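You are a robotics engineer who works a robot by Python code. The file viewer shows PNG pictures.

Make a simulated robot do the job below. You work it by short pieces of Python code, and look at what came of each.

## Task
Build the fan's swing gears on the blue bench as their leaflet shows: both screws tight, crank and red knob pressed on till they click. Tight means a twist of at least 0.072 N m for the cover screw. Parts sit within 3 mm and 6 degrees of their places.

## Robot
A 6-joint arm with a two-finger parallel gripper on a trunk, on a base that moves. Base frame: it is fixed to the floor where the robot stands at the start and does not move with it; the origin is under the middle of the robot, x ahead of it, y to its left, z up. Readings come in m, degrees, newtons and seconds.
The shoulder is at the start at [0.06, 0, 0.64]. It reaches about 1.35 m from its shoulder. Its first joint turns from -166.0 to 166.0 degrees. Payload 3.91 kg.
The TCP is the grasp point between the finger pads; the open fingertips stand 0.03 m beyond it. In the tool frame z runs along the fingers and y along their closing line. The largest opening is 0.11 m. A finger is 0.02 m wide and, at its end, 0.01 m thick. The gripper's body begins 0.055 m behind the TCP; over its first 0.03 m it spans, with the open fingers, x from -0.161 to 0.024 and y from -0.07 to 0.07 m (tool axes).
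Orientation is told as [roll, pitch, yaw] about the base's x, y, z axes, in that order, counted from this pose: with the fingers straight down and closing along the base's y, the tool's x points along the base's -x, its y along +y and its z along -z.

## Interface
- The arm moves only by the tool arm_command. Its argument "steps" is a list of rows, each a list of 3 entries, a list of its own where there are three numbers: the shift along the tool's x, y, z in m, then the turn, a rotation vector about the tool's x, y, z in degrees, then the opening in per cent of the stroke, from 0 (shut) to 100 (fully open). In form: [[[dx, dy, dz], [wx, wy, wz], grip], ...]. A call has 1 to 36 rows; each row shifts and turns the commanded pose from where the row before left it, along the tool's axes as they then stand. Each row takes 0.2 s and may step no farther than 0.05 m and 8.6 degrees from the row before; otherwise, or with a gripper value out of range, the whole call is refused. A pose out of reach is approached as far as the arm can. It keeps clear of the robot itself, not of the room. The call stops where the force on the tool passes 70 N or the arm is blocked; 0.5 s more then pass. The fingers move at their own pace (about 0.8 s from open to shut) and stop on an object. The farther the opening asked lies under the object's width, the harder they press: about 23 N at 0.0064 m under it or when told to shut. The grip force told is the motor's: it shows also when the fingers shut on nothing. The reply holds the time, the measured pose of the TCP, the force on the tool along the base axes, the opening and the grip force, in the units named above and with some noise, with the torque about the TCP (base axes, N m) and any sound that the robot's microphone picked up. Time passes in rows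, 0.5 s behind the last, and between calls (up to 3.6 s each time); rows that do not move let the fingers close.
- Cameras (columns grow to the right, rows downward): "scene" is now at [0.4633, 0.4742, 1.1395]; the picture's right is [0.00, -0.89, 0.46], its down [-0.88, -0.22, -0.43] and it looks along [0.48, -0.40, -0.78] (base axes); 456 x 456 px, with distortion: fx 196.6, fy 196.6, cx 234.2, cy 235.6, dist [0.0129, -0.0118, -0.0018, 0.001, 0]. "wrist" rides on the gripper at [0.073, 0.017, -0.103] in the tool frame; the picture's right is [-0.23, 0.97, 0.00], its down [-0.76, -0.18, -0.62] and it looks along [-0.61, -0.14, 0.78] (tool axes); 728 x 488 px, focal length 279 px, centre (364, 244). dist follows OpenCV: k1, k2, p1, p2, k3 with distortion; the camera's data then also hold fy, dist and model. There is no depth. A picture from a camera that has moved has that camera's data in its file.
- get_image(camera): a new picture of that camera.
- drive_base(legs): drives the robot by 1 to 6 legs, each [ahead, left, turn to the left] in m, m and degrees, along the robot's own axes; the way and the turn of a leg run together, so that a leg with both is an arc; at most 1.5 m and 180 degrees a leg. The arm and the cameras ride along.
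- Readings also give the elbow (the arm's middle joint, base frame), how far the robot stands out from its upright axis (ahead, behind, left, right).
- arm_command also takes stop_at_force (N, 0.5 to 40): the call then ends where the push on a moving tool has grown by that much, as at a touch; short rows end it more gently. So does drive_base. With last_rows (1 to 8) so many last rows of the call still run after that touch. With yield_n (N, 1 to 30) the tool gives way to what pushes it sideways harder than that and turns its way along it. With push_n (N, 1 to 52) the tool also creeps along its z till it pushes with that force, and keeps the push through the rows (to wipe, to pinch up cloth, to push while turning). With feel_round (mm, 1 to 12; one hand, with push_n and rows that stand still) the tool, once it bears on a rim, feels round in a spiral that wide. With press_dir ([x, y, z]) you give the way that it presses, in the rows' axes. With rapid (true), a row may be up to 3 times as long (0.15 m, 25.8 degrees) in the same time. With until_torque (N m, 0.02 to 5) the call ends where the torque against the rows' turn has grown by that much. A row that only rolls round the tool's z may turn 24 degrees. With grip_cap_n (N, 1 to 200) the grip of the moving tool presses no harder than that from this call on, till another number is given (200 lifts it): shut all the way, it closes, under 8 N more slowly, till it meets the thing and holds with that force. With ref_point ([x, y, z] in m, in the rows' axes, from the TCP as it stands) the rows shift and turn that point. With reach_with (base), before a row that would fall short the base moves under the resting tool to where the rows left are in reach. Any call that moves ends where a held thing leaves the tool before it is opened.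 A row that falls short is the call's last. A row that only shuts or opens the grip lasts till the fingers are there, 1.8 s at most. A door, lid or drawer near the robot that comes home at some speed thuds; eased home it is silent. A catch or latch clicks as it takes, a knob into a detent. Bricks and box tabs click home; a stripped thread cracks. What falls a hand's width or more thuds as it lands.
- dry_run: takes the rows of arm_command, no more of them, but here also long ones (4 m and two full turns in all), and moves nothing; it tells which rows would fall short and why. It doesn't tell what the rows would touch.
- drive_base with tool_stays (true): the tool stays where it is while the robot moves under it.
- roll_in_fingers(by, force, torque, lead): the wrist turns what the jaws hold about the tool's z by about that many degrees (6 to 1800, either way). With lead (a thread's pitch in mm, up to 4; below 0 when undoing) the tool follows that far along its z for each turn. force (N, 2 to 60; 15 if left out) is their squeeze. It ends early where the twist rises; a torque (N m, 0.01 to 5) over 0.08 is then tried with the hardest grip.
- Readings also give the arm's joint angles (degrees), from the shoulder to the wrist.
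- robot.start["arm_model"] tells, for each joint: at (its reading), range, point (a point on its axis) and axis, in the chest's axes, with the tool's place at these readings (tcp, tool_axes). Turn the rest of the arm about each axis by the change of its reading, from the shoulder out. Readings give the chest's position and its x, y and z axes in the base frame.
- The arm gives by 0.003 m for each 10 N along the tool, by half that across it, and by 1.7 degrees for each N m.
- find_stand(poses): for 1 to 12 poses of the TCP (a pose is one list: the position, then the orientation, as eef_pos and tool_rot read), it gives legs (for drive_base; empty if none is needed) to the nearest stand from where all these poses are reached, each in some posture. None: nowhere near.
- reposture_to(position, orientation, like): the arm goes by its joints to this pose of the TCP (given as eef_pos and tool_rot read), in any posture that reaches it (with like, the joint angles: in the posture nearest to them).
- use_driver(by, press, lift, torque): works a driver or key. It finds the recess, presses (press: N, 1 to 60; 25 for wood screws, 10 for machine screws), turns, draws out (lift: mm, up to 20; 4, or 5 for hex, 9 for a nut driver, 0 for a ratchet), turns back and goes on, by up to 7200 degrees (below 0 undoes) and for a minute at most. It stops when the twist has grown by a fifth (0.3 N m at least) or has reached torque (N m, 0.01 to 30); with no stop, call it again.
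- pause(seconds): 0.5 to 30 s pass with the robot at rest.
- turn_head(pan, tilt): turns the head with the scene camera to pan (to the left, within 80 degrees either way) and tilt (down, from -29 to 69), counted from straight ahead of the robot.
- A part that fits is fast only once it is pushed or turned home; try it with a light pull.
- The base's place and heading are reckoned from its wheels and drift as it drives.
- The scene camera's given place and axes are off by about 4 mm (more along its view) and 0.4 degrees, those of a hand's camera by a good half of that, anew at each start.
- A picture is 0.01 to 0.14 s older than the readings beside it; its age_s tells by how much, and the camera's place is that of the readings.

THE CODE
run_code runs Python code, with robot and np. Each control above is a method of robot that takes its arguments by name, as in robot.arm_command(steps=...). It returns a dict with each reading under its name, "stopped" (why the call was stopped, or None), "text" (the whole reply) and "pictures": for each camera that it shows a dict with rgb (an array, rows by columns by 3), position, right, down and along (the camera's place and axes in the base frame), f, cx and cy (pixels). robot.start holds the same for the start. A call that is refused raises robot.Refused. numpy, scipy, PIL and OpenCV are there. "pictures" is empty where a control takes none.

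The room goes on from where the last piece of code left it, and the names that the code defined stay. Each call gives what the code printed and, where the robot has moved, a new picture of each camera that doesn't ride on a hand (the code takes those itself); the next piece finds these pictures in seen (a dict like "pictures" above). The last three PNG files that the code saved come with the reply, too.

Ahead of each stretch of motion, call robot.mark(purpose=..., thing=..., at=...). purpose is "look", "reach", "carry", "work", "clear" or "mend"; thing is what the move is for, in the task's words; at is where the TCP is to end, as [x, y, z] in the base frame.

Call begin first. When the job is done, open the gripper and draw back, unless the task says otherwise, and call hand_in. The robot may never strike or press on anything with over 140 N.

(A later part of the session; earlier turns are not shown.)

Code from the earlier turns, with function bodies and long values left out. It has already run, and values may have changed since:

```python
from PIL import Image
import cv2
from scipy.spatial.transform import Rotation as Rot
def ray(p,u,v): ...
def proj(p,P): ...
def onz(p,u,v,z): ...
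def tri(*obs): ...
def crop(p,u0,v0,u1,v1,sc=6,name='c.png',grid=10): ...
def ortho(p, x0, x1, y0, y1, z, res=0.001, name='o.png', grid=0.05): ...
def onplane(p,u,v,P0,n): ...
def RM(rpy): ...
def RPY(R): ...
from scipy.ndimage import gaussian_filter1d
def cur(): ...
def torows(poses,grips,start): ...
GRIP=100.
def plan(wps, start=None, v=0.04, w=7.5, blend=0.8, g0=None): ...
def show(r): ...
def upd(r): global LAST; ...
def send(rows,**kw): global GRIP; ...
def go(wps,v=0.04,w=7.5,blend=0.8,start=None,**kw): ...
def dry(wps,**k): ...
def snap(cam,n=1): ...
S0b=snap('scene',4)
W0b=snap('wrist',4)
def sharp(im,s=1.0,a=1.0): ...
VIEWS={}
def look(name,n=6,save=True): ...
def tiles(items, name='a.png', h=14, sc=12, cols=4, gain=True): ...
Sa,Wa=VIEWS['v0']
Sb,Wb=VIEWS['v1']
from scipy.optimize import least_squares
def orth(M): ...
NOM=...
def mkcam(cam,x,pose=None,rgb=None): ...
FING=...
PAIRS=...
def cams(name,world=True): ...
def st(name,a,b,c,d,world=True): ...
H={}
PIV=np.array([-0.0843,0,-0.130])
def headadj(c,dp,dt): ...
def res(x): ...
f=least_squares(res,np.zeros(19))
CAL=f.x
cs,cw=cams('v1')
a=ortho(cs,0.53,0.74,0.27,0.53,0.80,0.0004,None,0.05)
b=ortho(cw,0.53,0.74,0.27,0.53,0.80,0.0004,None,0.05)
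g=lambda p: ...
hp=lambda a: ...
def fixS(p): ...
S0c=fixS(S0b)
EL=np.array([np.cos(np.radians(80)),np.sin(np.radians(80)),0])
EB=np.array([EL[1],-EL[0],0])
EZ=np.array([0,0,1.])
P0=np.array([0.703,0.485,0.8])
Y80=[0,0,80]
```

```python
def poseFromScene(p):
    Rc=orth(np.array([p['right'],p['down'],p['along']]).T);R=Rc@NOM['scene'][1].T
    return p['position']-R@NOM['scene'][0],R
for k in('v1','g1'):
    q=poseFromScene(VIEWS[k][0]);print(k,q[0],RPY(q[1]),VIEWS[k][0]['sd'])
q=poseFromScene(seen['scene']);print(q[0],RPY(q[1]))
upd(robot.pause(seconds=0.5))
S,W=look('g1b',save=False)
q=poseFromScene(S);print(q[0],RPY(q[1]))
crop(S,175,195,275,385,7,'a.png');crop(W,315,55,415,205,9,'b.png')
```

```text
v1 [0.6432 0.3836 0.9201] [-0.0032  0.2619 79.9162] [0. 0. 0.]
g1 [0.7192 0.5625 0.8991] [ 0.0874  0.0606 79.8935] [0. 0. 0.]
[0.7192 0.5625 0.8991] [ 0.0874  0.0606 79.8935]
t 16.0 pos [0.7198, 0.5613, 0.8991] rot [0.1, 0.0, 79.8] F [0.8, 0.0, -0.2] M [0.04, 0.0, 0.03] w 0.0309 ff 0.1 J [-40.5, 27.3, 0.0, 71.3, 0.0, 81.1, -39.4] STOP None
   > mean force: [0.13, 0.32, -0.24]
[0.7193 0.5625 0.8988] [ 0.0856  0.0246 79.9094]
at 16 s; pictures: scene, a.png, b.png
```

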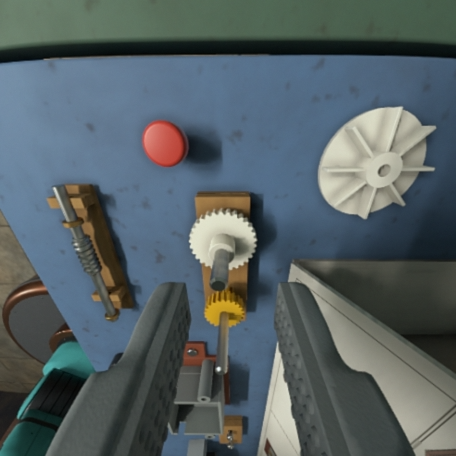

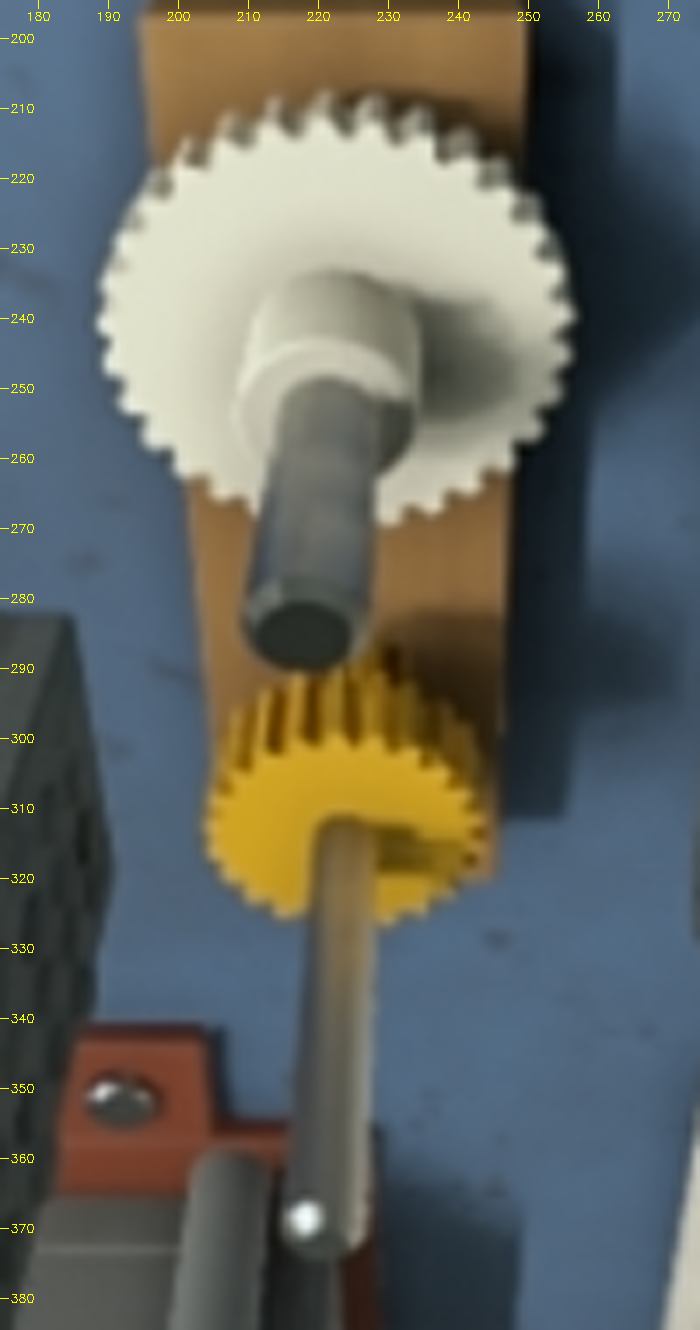

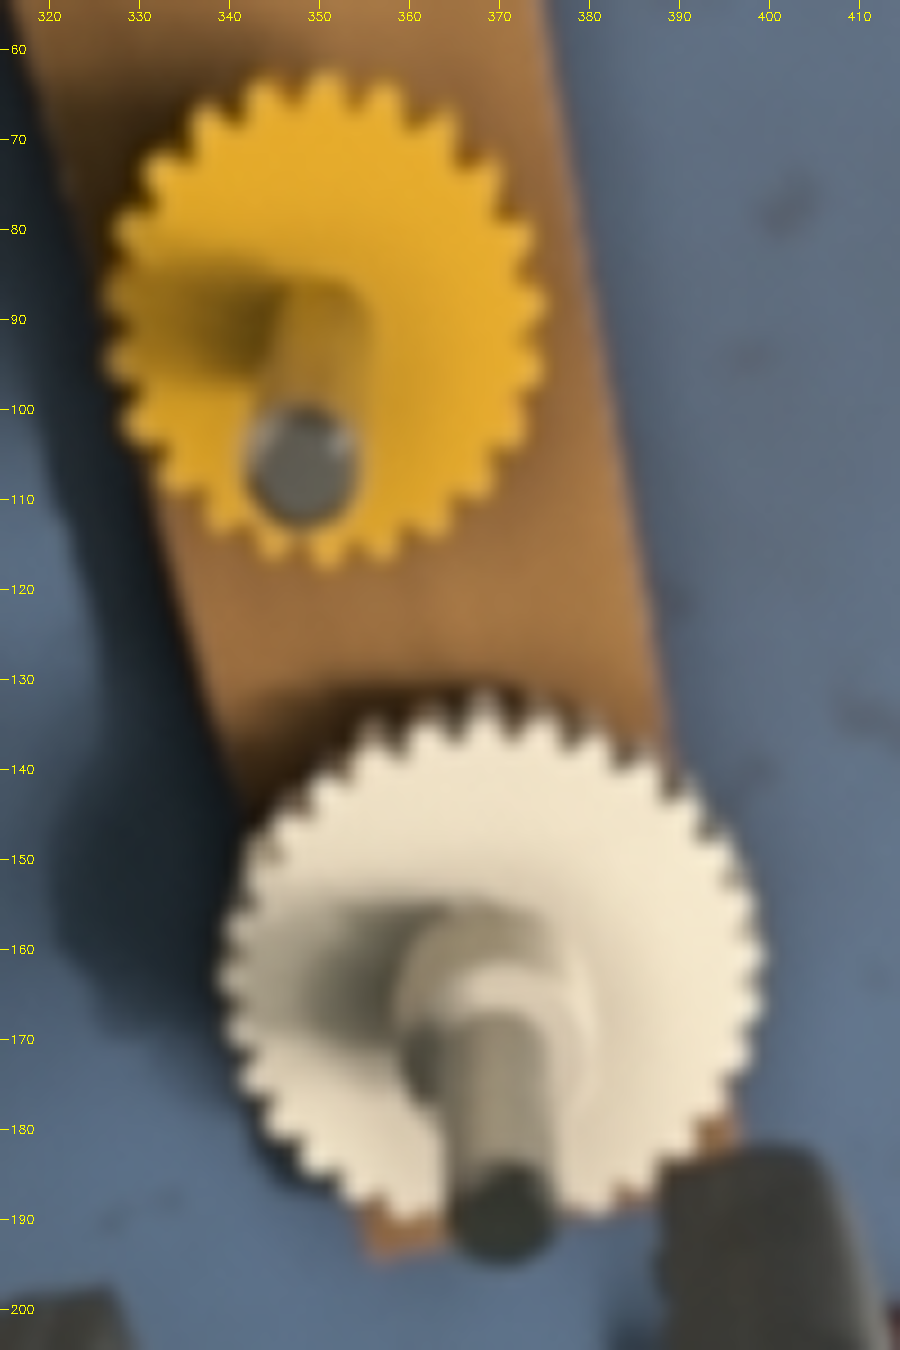

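```python
from scipy.ndimage import map_coordinates
def samp(c,P):
    uv=proj(c,P.reshape(-1,3)).reshape(-1,2)
    return np.stack([map_coordinates(c['rgb'][...,k].astype('f4'),[uv[:,1],uv[:,0]],order=1,mode='nearest') for k in range(3)],-1).reshape(P.shape[:-1]+(3,))
def circ(c,X,r,dr,a0=0,a1=360,wt=None,n=120,fixr=False):
    X=np.array(X,float)
    for it in range(3):
        th=np.radians(np.linspace(a0,a1,n,endpoint=False));rs=np.linspace(r-dr,r+dr,61)
        D=np.stack([np.cos(th),np.sin(th),0*th],1);I=samp(c,X+D[:,None]*rs[None,:,None])
        G=gaussian_filter1d(I,max(1,0.0003/(rs[1]-rs[0])),axis=1,order=1)
        G=np.linalg.norm(G,axis=2) if wt is None else -(G@np.array(wt,float))
        k=G.argmax(1);m=G.max(1);ok=(k>1)&(k<59)&(m>0.25*np.percentile(m,80))
        Q=(X+D*rs[k][:,None])[ok,:2]
        f=least_squares(lambda x:(np.linalg.norm(Q-x[:2],axis=1)-(r if fixr else x[2]))*1e3,[X[0],X[1],r],loss='cauchy',f_scale=max(0.25,dr*150),x_scale=1e-3)
        X[:2]=f.x[:2];r=r if fixr else f.x[2]
    return X,r,int(ok.sum())
def circ2(C,X,r,dr,wt=None,arcs=((0,360),(0,360)),**k):
    X=np.array(X,float)
    for it in range(3):
        o=[circ(c,X,r,dr,*a,wt=wt,**k) for c,a in zip(C,arcs)]
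        X,e=tri(*[(c,*proj(c,q[0])) for c,q in zip(C,o)]);r=np.mean([q[1] for q in o])
    return X,e,[round(q[1]*1e3,2) for q in o],[q[2] for q in o]
C=cams('g1b')
wt_,e=st('g1b',217.5,285.2,370.3,189.6);print('white top',wt_,e)
yt_,e=st('g1b',220.5,370.5,348.1,106.8);print('yellow top',yt_,e)
print('hub top',st('g1b',221,253.5,369,171.5))
wg=circ2(C,[wt_[0],wt_[1],0.817],0.0195,0.003,wt=(1,1,1));print(wg)
yg=circ2(C,[yt_[0],yt_[1],0.828],0.013,0.003,wt=(1,1,-1));print(yg)
print('block corner',st('g1b',194,196.5,388.5,186),st('g1b',250,196.5,355.5,195))
print('leaflet corner',st('g1b',292.3,259,292.5,135.5))
print('boltL',proj(C[0],H['boltL']),'seen 192,351.5')
print('fan',st('g1b',383.5,169.5,278,228.5))
print('worm tip',st('g1b',57,187,501.5,174))
a=ortho(C[0],0.59,0.76,0.47,0.66,0.817,0.0003,None,0.02);b=ortho(C[1],0.59,0.76,0.47,0.66,0.817,0.0003,None,0.02)
Image.fromarray(np.hstack([a,b])).save('a.png')
```

```text
white top [0.7133 0.56   0.8575] [0.1, 0.1]
yellow top [0.7051 0.5136 0.8673] [0.07, 0.07]
hub top (array([0.7134, 0.56  , 0.8326]), [0.29, 0.29])
(array([0.7135, 0.5602, 0.8212]), [0.07, 0.07], [np.float64(19.95), np.float64(19.99)], [110, 111])
(array([0.7051, 0.5136, 0.8327]), [0.16, 0.16], [np.float64(12.75), np.float64(12.88)], [110, 120])
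block corner (array([0.705 , 0.5867, 0.8118]), [3.4, 3.4]) (array([0.7338, 0.5822, 0.8115]), [0.1, 0.1])
leaflet corner (array([0.7578, 0.5267, 0.8018]), [0.29, 0.29])
boltL [191.0919 350.3403] seen 192,351.5
fan (array([0.8056, 0.5845, 0.8128]), [0.05, 0.05])
worm tip (array([0.6298, 0.6071, 0.8147]), [0.3, 0.3])
at 16 s; pictures: a.png
```

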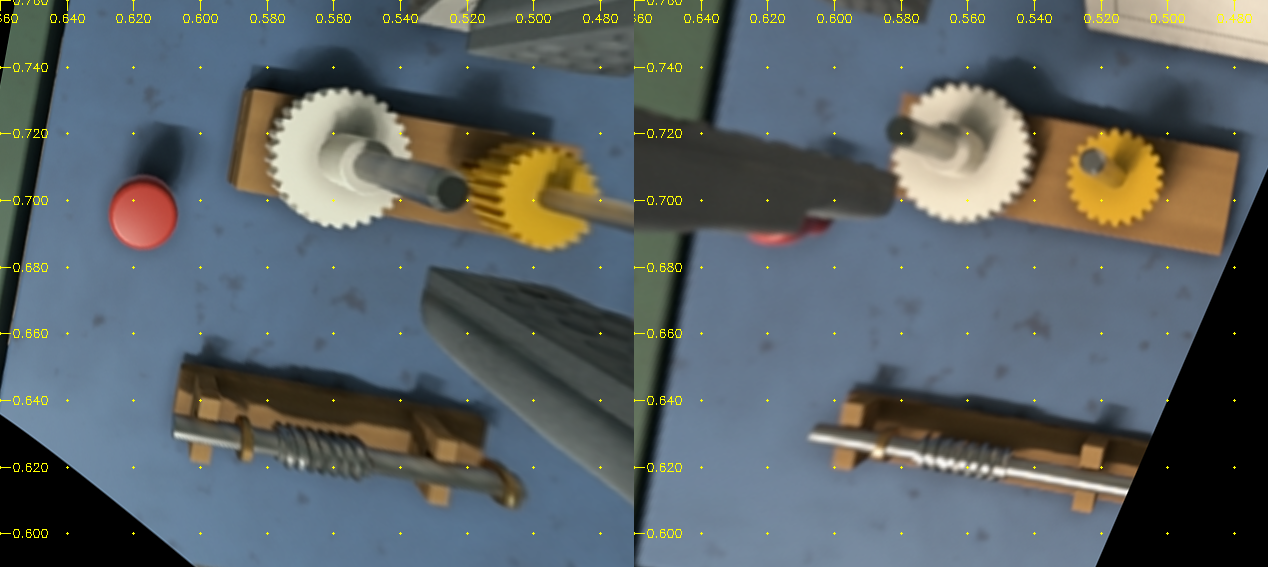

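```python
WG=np.array([0.7134,0.5601,0.8575]);YG=np.array([0.7051,0.5136,0.8673])
go([([WG[0],WG[1],0.888],None,22),([WG[0],WG[1],0.868],None,22)],v=0.014)
S,W=look('g2')
print(proj(cams('g2')[0],WG),proj(cams('g2')[1],WG))
C=cams('g2')
print(circ2(C,[WG[0],WG[1],0.8212],0.02,0.003,wt=(1,1,1),arcs=((0,160),(180,340)),fixr=True))
tiles([(c,*proj(c,WG),'top') for c in C],'c.png',h=25,sc=10,cols=2)
```

```text
t 17.1 pos [0.7119, 0.5599, 0.8675] rot [0.2, 0.1, 79.8] F [-0.2, -0.5, -0.4] M [0.0, -0.01, 0.02] w 0.0239 ff 0.1 J [-40.7, 27.0, 0.0, 75.0, 0.0, 77.9, -39.2] STOP None
   > joints allow a turn about the tool's z of: [210.0, -130.0]
[235.7462 354.3678] [357.9608 228.1245]
(array([0.7126, 0.5602, 0.8198]), [0.15, 0.15], [np.float64(20.0), np.float64(20.0)], [120, 120])
at 17 s; pictures: scene, a.png, b.png, c.png
```

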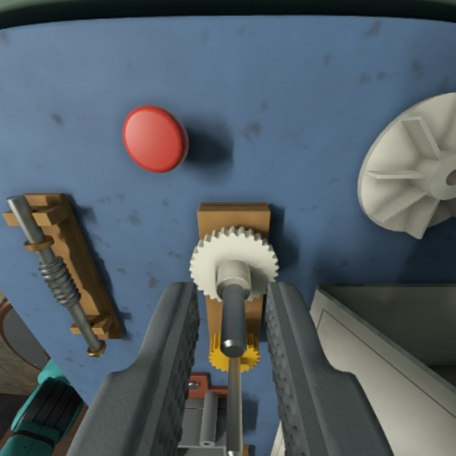

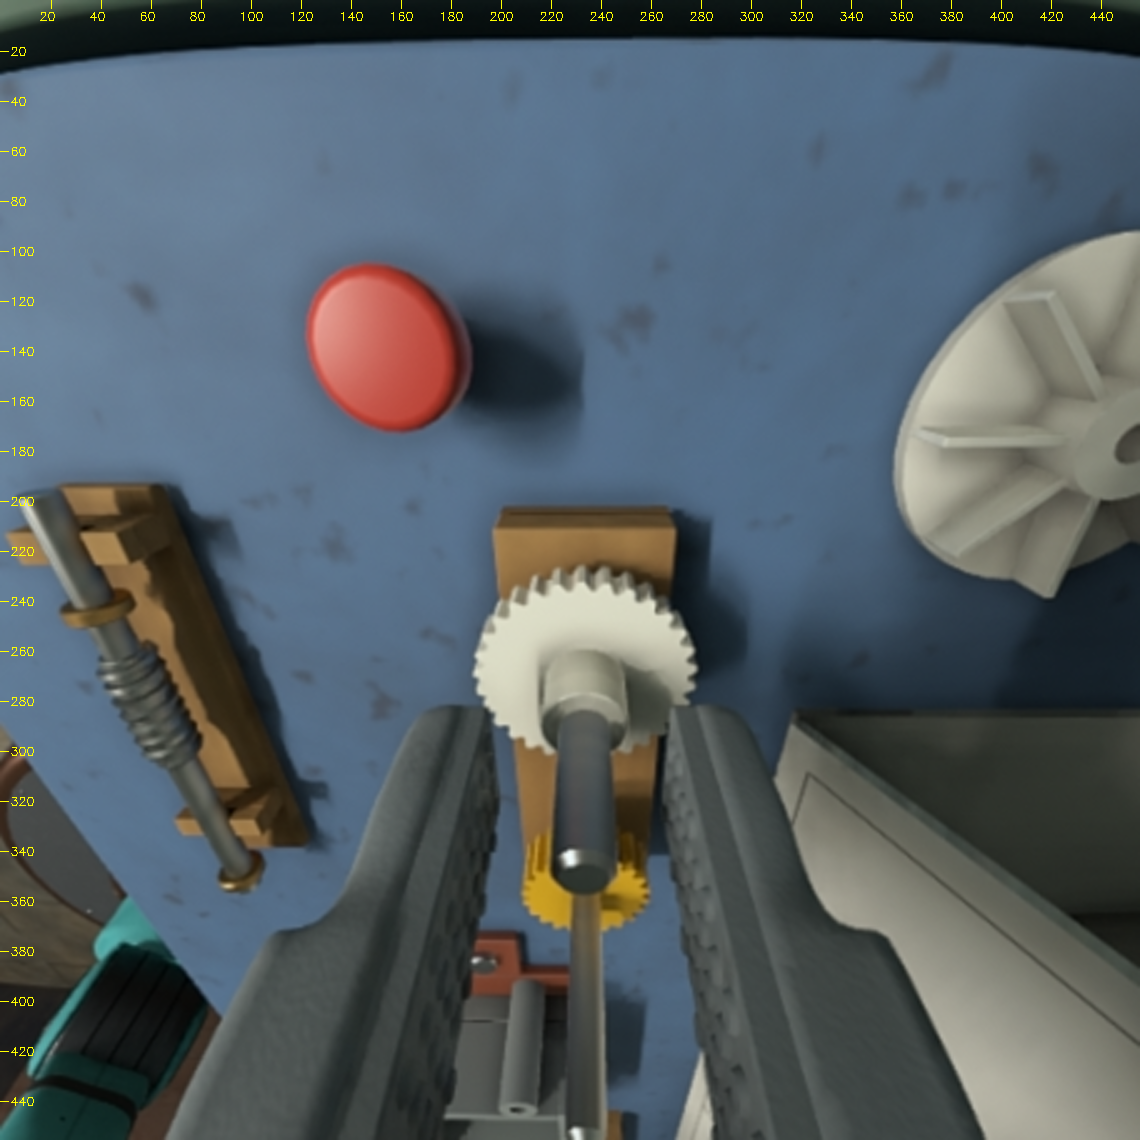

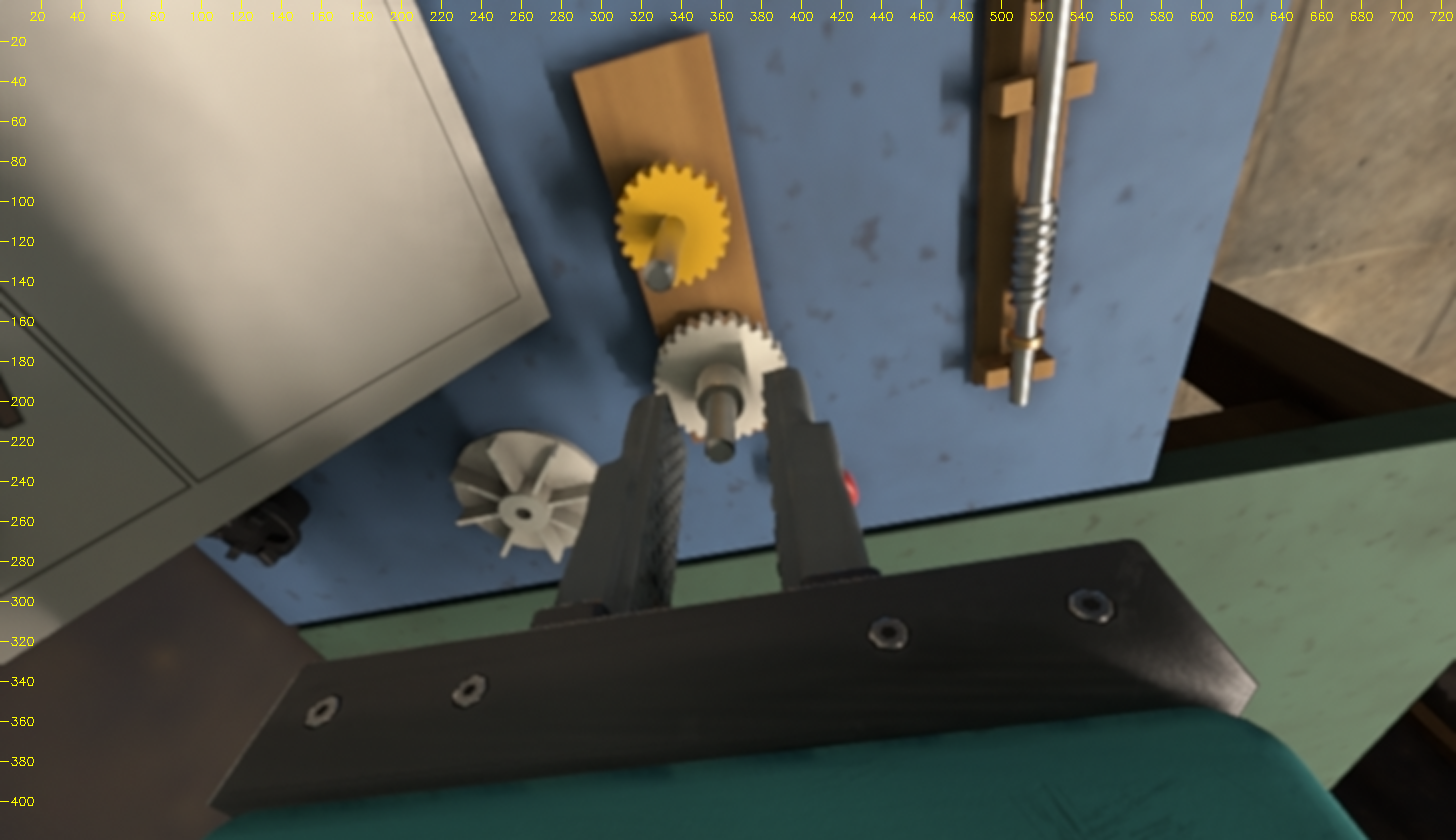

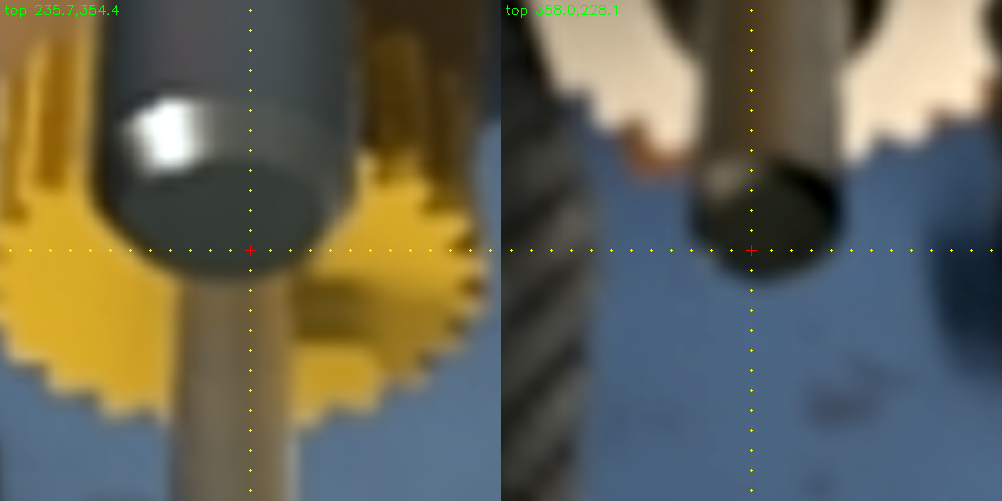

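```python
def rel(ds,g=None,**kw):
    # rows given as world shifts (mm)
    R=cur()[1];g=GRIP if g is None else g
    return send([[[float(x) for x in R.T@(np.array(d,float)*1e-3)],[0,0,0],g] for d in ds],**kw)
print(st('g2',233.1,351.2,359.4,225.9,False))
R=cur()[1]
send([[[0,-0.0005,0],[0,0,0],22],[[0,0,0],[0,0,0],0]])
S,W=look('g3',save=False)
robot.mark(purpose='carry',thing='white gear',at=[0.6465,0.365,0.868])
p=cur()[0]
rel([[0,0,4],[0,0,8],[0,0,12]])
S,W=look('g4')
```

```text
(array([-0.0001, -0.0007,  0.0111]), [0.02, 0.02])
t 17.7 pos [0.7136, 0.5597, 0.8681] rot [0.2, -0.4, 79.9] F [-0.2, 0.0, -0.2] M [0.0, 0.02, 0.02] w 0.0068 ff 23.3 J [-40.6, 26.9, 0.0, 75.1, 0.3, 77.5, -39.4] STOP None
   > joints allow a turn about the tool's z of: [210.0, -130.0]
t 18.8 pos [0.7129, 0.5598, 0.8922] rot [0.2, -0.4, 80.0] F [-0.1, 0.0, 0.4] M [0.0, 0.04, -0.02] w 0.0068 ff 23.2 J [-40.6, 26.7, 0.0, 73.0, 0.3, 79.9, -39.4] STOP None
   > joints allow a turn about the tool's z of: [210.0, -130.0]
at 19 s; pictures: scene, a.png, b.png
```

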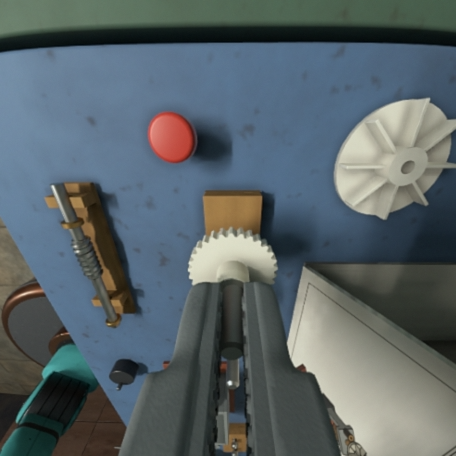

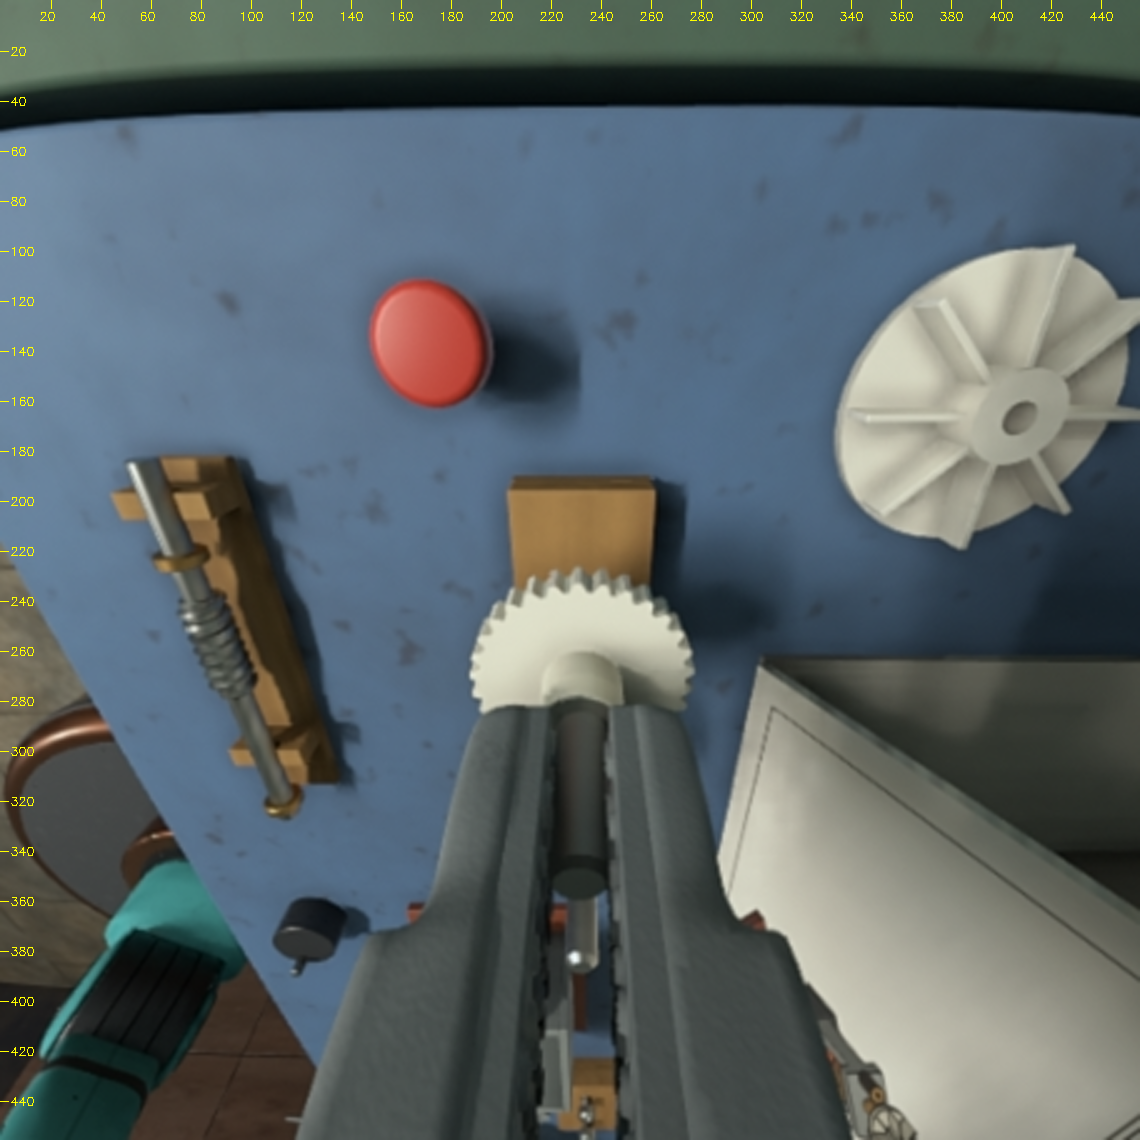

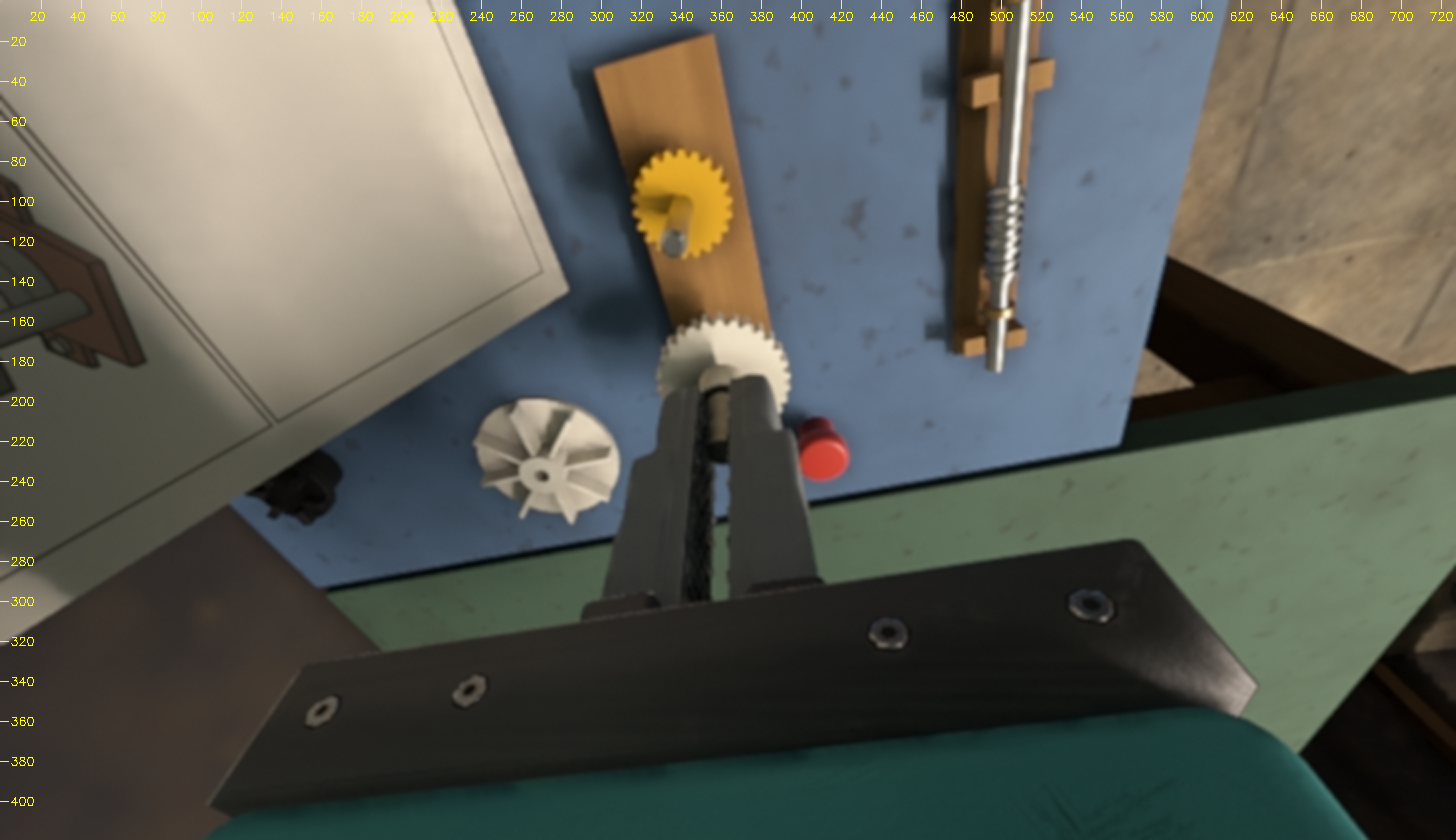

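```python
CMD=(np.array([0.7127,0.5598,0.892]),RM([0.15,-0.25,79.9]))
def send(rows,**kw):
    global GRIP,CMD
    for i in range(0,len(rows),36):
        rr=rows[i:i+36]
        r=upd(robot.arm_command(steps=rr,**kw));GRIP=rr[-1][2]
        p,R=CMD
        for d,w,g in rr: p=p+R@np.array(d,float);R=R@Rot.from_rotvec(w,degrees=True).as_matrix()
        CMD=(p,R)
        print('   cmd',p,RPY(R).round(2),'meas-cmd mm',((cur()[0]-p)*1e3).round(1))
        if r['stopped'] or 'push_n' in kw or 'yield_n' in kw: CMD=cur()
        if r['stopped']: break
    return r
def go(wps,v=0.04,w=7.5,blend=0.8,**kw):
    rows,_=plan(wps,CMD,v,w,blend);return send(rows,**kw)
def dry(wps,**k):
    rows,_=plan(wps,CMD,**k);print(len(rows),'rows');print(robot.dry_run(steps=rows[:36])['text'])
def rel(ds,g=None,**kw):
    R=CMD[1];g=GRIP if g is None else g
    return send([[[float(x) for x in R.T@(np.array(d,float)*1e-3)],[0,0,0],g] for d in ds],**kw)
# housing frame: origin at the white gear's hole, axes EB (back), EL (left), up
def hf(X): d=X-H['holeW'];return np.array([d@EB,d@EL,X[2]-0.8])*1e3
for n,X in H.items(): print(n,hf(X).round(1))
hw=H['holeW']
go([([0.7127,0.5598,0.95],Y80,0),([0.68,0.46,0.95],Y80,0),([hw[0],hw[1],0.925],Y80,0),([hw[0],hw[1],0.895],Y80,0)],v=0.03,blend=0.7)
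S,W=look('g5')
C=cams('g5')
tiles([(c,*proj(c,H[n]),n) for c in C for n in('bossL','bossR','LB','RB','RF','boltL','pin','tLF')],'c.png')
```

```text
bossL [10.3 52.9 35. ]
bossR [ 10.2 -32.8  35.2]
holeY [-2.1 26.3 10.8]
holeW [ 0.   0.  10.6]
LB [25.4 47.5 34.8]
LF [-30.5  48.1  35.4]
RB [ 25.5 -27.3  34.8]
RF [-32.3 -27.   35.3]
tLF [-16.1  82.4   3.2]
tLB [ 8.  82.6  2.3]
tRF [-15.3 -62.2   1. ]
boltL [-3.9 72.6  5.1]
pin [-79.8  43.3  17.3]
slotL1 [-24.3  47.4  35.4]
slotL2 [-17.5  47.4  35.2]
slotR1 [-24.5 -27.1  35.3]
slotR2 [-17.8 -27.2  35.2]
t 21.4 pos [0.6455, 0.3644, 0.8964] rot [-0.2, 0.2, 80.0] F [-0.3, 0.0, -0.7] M [0.0, 0.0, -0.03] w 0.0068 ff 22.7 J [-32.1, 10.0, 0.0, 96.6, -0.4, 73.2, -47.7] STOP None
   > joints allow a turn about the tool's z of: [220.0, -120.0]
   cmd [0.6465 0.3649 0.895 ] [ 0.  0. 80.] meas-cmd mm [-1.  -0.5  1.4]
at 21 s; pictures: scene, a.png, b.png, c.png
```

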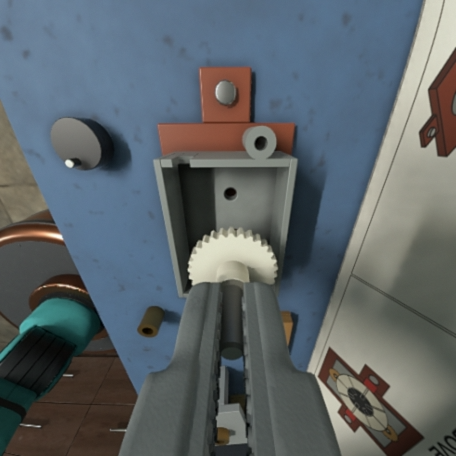

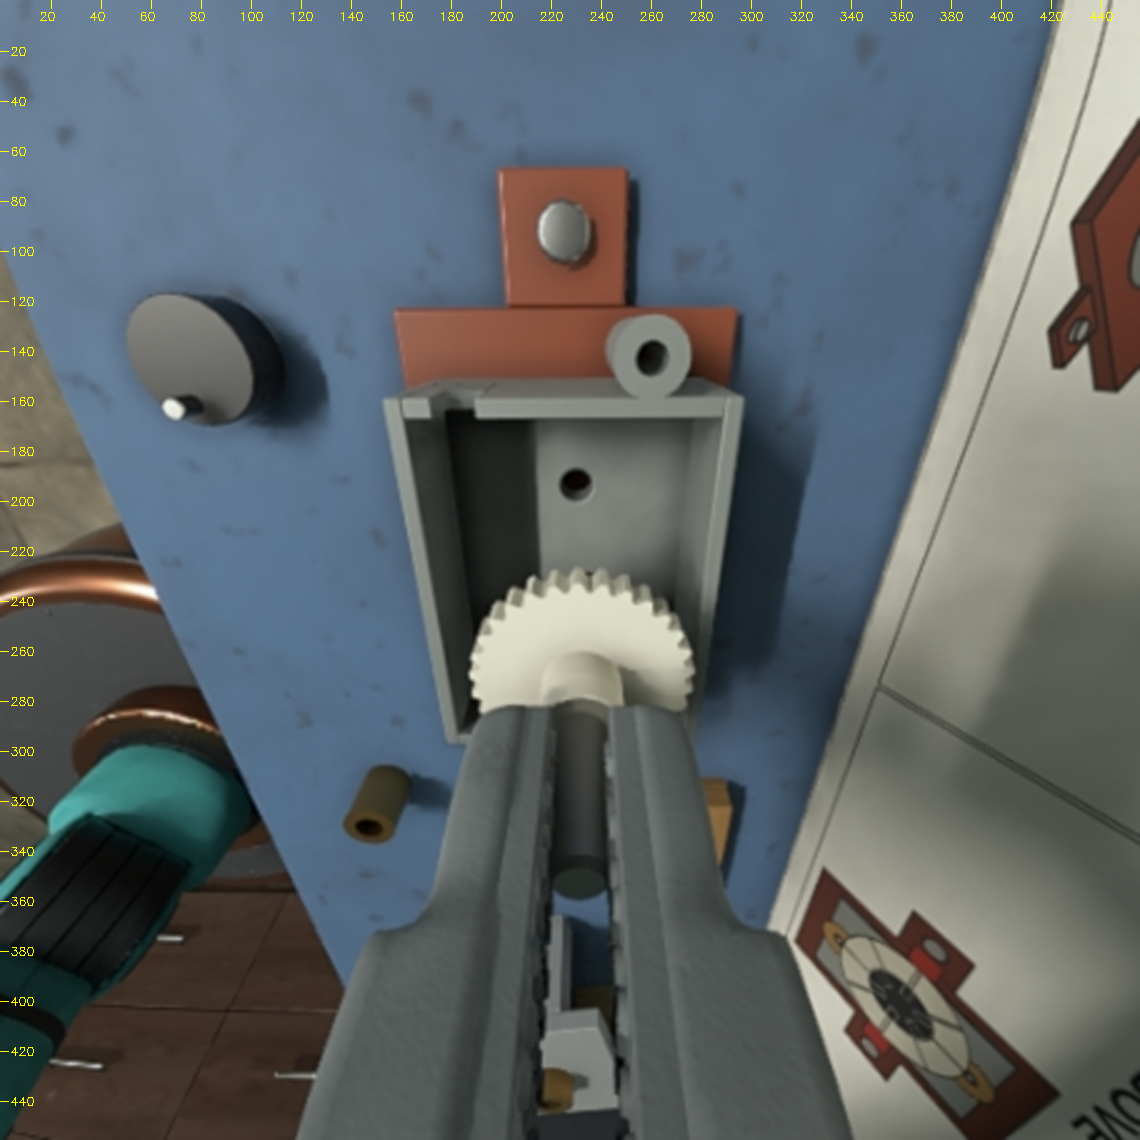

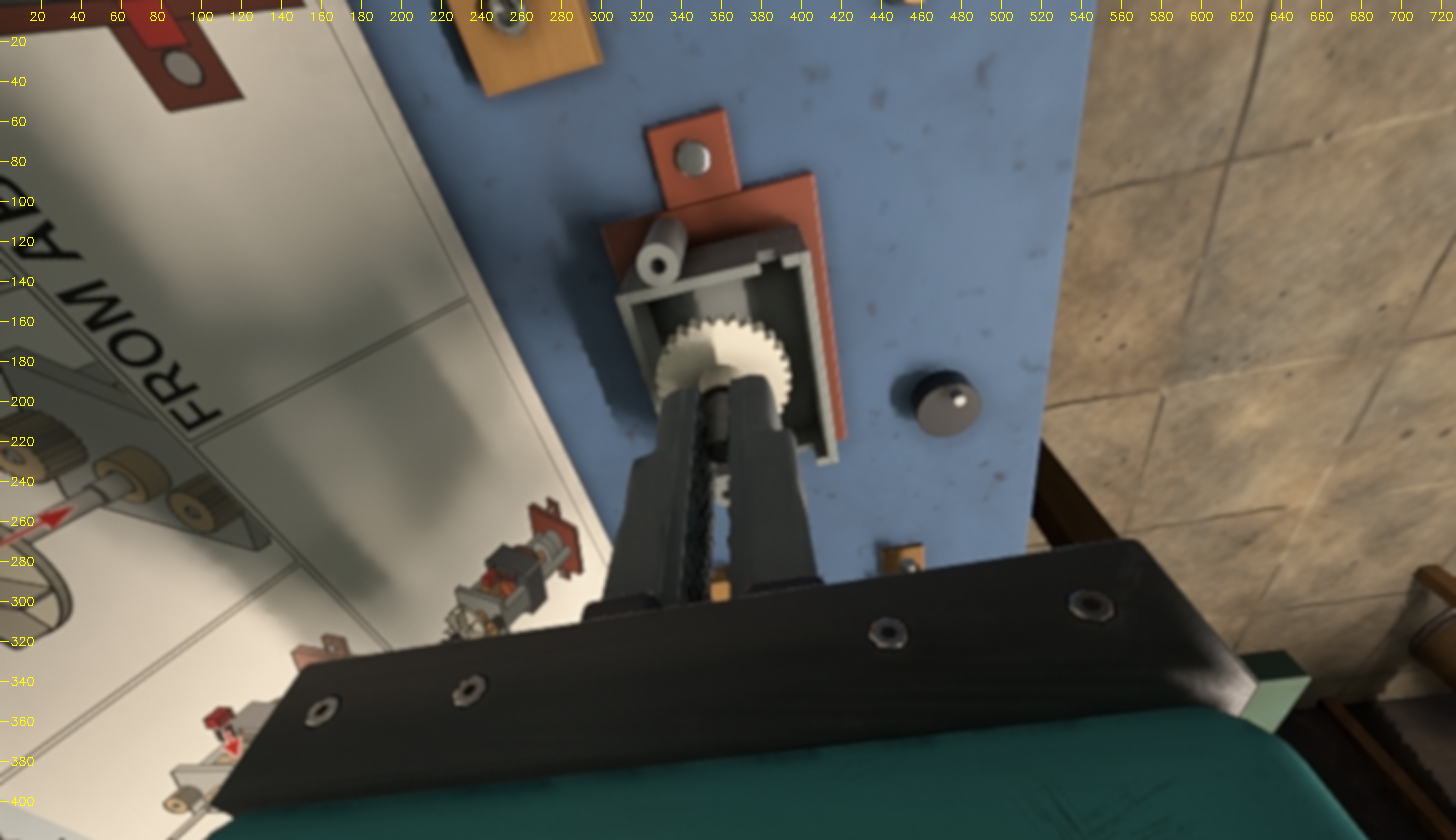

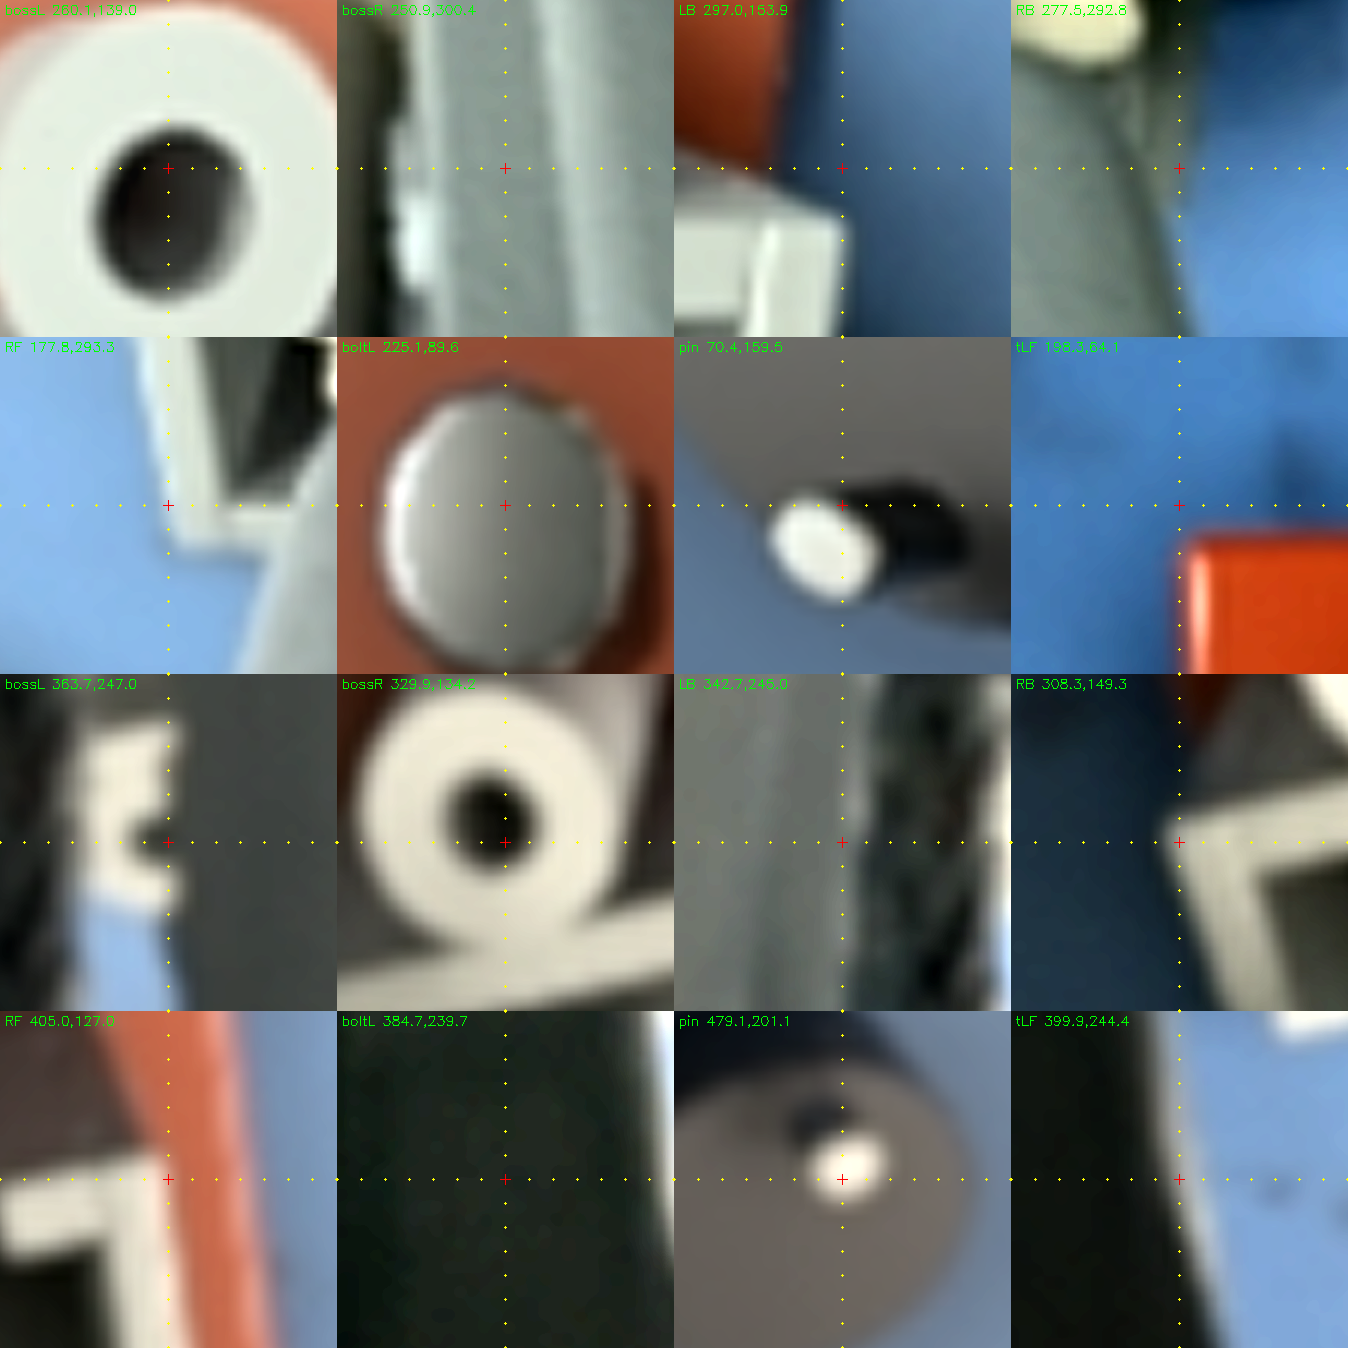

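```python
C1=cams('v1')
H['boltR']=onz(C1[1],332.7,45.5,H['boltL'][2]);H['tRF']=onz(C1[1],347.8,21,0.803);H['tRB']=onz(C1[1],310.3,32.3,0.803)
H['LF']=onz(C1[0],185.6,185.7,0.8352);H['pLF']=onz(C1[0],183.3,153.7,0.8045);H['pLB']=onz(C1[0],289,153,0.8045);H['pRF']=onz(C1[1],390.3,53,0.8045);H['pRB']=onz(C1[1],290,80.5,0.8045)
def patch(c,X,h,res=0.0002):
    a=np.arange(-round(h/res),round(h/res)+1)*res;A,B=np.meshgrid(a,a,indexing='ij')
    return samp(c,X+A[...,None]*np.array([1.,0,0])+B[...,None]*np.array([0,1.,0])).astype('f4')
def match(c,cref,X,h=0.004,sr=0.004,res=0.0002):
    T=patch(cref,X,h,res);I=patch(c,X,h+sr,res)
    m=cv2.matchTemplate(np.log(I+15),np.log(T+15),cv2.TM_CCOEFF_NORMED);i,j=np.unravel_index(m.argmax(),m.shape)
    if min(i,j)==0 or max(i,j)==m.shape[0]-1: return X,0
    sub=lambda a,b,c:0.5*(a-c)/(a-2*b+c-1e-12)
    di=i+sub(m[i-1,j],m[i,j],m[i+1,j])-(m.shape[0]-1)/2;dj=j+sub(m[i,j-1],m[i,j],m[i,j+1])-(m.shape[0]-1)/2
    return X+np.array([di,dj,0])*res,float(m[i,j])
LM=[]  # (name, X, cam index, reference camera)
for n in('bossL','bossR','holeY','LB','LF','RB','RF','tLF','tLB','boltL','pLF','pLB'):LM.append((n,H[n],0,C1[0]))
for n in('bossL','bossR','holeY','LB','RB','RF','tLF','boltL','boltR','tRF','tRB','pRF','pRB'):LM.append((n,H[n],1,C1[1]))
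POSE={'v1':VIEWS['v1'][0]['tcp']}
def camsAt(name,pose):
    S,W=VIEWS[name];return mkcam('scene',CAL,pose,S['rgb']),mkcam('wrist',CAL,pose,W['rgb'])
def locate(name,thr=0.88,verbose=True,skip=(),lm=None,start=None,sr=0.004):
    p0,Rr=VIEWS[name][0]['tcp'];pose=start or (p0,Rr)
    mk=lambda x:(p0+x[:3]*1e-3,Rot.from_rotvec(x[3:],degrees=True).as_matrix()@Rr)
    x=np.zeros(6)
    for it in range(2):
        C=camsAt(name,pose);obs=[]
        for n,X,k,cr in (lm or LM):
            if n in skip: continue
            if (X-C[k]['position'])@C[k]['along']<0.01: continue
            uv=proj(C[k],X);hh,ww=C[k]['rgb'].shape[:2]
            if not(8<uv[0]<ww-8 and 8<uv[1]<hh-8):continue
            Y,sc=match(C[k],cr,X,sr=sr if it==0 else 0.0016)
            if sc>thr:obs.append((n,X,k,proj(C[k],Y),sc))
        def rs(x):
            C=camsAt(name,mk(x));return np.concatenate([(proj(C[k],X)-uv)/0.4 for n,X,k,uv,sc in obs]+[x/np.array([5,5,5,.4,.4,.4])])
        f=least_squares(rs,x,loss='soft_l1');f=least_squares(rs,f.x,loss='cauchy');x=f.x;pose=mk(x)
    POSE[name]=pose
    if verbose:
        e=np.linalg.norm(f.fun[:-6].reshape(-1,2),axis=1)*0.4
        print(name,'n',[sum(o[2]==k for o in obs) for k in(0,1)],'med px',np.median(e).round(2),'bad',[(o[0],o[2],round(float(q),1)) for o,q in zip(obs,e) if q>0.8],'corr',x.round(2))
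        print('  tcp in housing frame',hf(pose[0]).round(2),'rpy',RPY(pose[1]).round(2))
    return pose
pose=locate('g5');C=camsAt('g5',pose)
g=circ2(C,pose[0]+pose[1]@[0,0,0.0475],0.02,0.003,wt=(1,1,1),arcs=((-20,180),(160,360)),fixr=True);print(g,hf(g[0]),pose[1].T@(g[0]-pose[0]))
top=tri((C[0],231.4,352.6),(C[1],359.8,226.5));print(hf(top[0]),top[1])
tiles([(c,*proj(c,top[0]),'top') for c in C],'c.png',h=20,sc=10,cols=2)
```

```text
g5 n [8, 8] med px 0.31 bad [('LB', 0, 2.6), ('pRB', 1, 0.8)] corr [ 0.2   1.51 -1.09 -0.08  0.08 -0.12]
  tcp in housing frame [-0.96  0.9  95.31] rpy [-0.13  0.29 79.88]
(array([0.646 , 0.3664, 0.8476]), [0.11, 0.11], [np.float64(20.0), np.float64(20.0)], [120, 120]) [-0.7093  1.4382 47.6318] [-0.0008 -0.0001  0.0477]
[-0.586   1.0308 84.6507] [0.12, 0.12]
at 21 s; pictures: c.png
```

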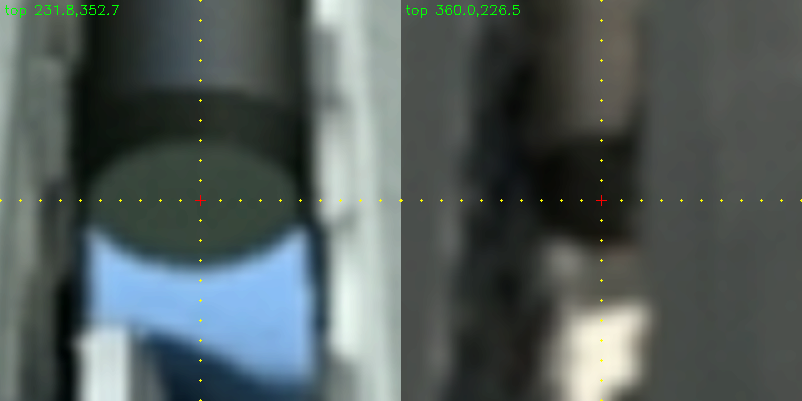

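```python
def hv(b,l,z): return b*EB+l*EL+z*EZ
rel([hv(0.75,-1.5,-5),hv(0,0,-7),hv(0,0,-5)])
S,W=look('g6',save=False)
pose=locate('g6');C=camsAt('g6',pose)
g=circ2(C,pose[0]+pose[1]@[0,0,0.0475],0.02,0.003,wt=(1,1,1),arcs=((-20,180),(160,360)),fixr=True);print(g,hf(g[0]),pose[1].T@(g[0]-pose[0]))
print(hf(pose[0]+pose[1]@[-0.0008,-0.0001,0.06]))
```

```text
t 22.4 pos [0.6475, 0.3648, 0.8792] rot [-0.2, 0.2, 80.0] F [0.0, 0.6, -1.6] M [0.01, -0.02, 0.0] w 0.0068 ff 23.2 J [-32.0, 10.4, 0.0, 97.8, -0.4, 71.6, -47.8] STOP None
   > joints allow a turn about the tool's z of: [220.0, -120.0]
   cmd [0.647  0.3632 0.878 ] [ 0.  0. 80.] meas-cmd mm [0.5 1.6 1.2]
g6 n [9, 8] med px 0.38 bad [('LB', 0, 3.7), ('tLB', 0, 0.9), ('pRB', 1, 1.0)] corr [-1.03 -0.19  0.38  0.07  0.03 -0.07]
  tcp in housing frame [ 0.02 -0.24 79.58] rpy [-0.16  0.14 79.93]
(array([0.6468, 0.3654, 0.8315]), [0.09, 0.09], [np.float64(20.0), np.float64(20.0)], [120, 115]) [ 0.224   0.549  31.5334] [-0.0009 -0.0001  0.048 ]
[ 0.2921  0.4134 19.5765]
at 22 s; pictures: scene
```

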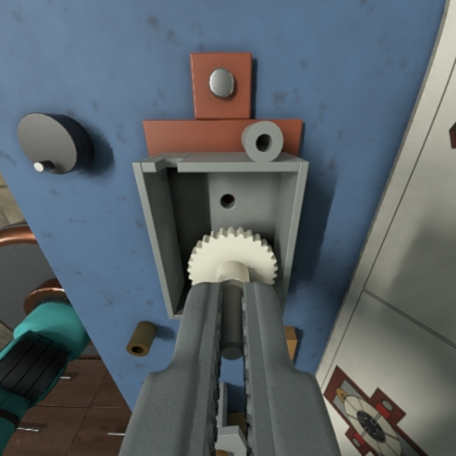

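```python
r=rel([hv(-0.15,-0.3,-3)]+[hv(0,0,-2)]*7,stop_at_force=4)
S,W=look('g7')
pose=locate('g7');C=camsAt('g7',pose)
g=circ2(C,pose[0]+pose[1]@[0,0,0.0475],0.02,0.003,wt=(1,1,1),arcs=((-20,180),(160,360)),fixr=True);print(g,hf(g[0]),pose[1].T@(g[0]-pose[0]))
print(hf(pose[0]+pose[1]@[-0.0008,-0.0001,0.0478]))
```

```text
t 24.4 pos [0.6472, 0.3647, 0.8693] rot [-0.2, 0.2, 80.0] F [0.2, -0.5, 0.2] M [0.01, -0.02, -0.03] w 0.0068 ff 23.1 J [-32.0, 10.7, 0.0, 98.6, -0.4, 70.5, -47.8] STOP stopped in row 8: the force on the tool changed by as much as was asked; the commanded pose now lies on the row's line, as far along as the tool got
   > joints allow a turn about the tool's z of: [220.0, -120.0]
   > stopped in row 8: the force on the tool changed by as much as was asked; the commanded pose now lies on the row's line, as far along as the tool got
   cmd [0.6468 0.363  0.861 ] [ 0.  0. 80.] meas-cmd mm [0.4 1.7 8.3]
g7 n [8, 8] med px 0.55 bad [('LB', 0, 4.4), ('tLF', 0, 1.2), ('tLB', 0, 1.7), ('pRB', 1, 1.0)] corr [-0.17  0.11 -0.9   0.02  0.06 -0.13]
  tcp in housing frame [ 0.54  0.05 68.4 ] rpy [-0.14  0.19 79.87]
(array([0.6472, 0.3652, 0.8214]), [0.03, 0.03], [np.float64(20.0), np.float64(20.0)], [120, 108]) [ 0.5932  0.4531 21.3798] [-0.0006  0.0001  0.047 ]
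[ 0.7593  0.6843 20.5934]
at 24 s; pictures: scene, a.png, b.png
```

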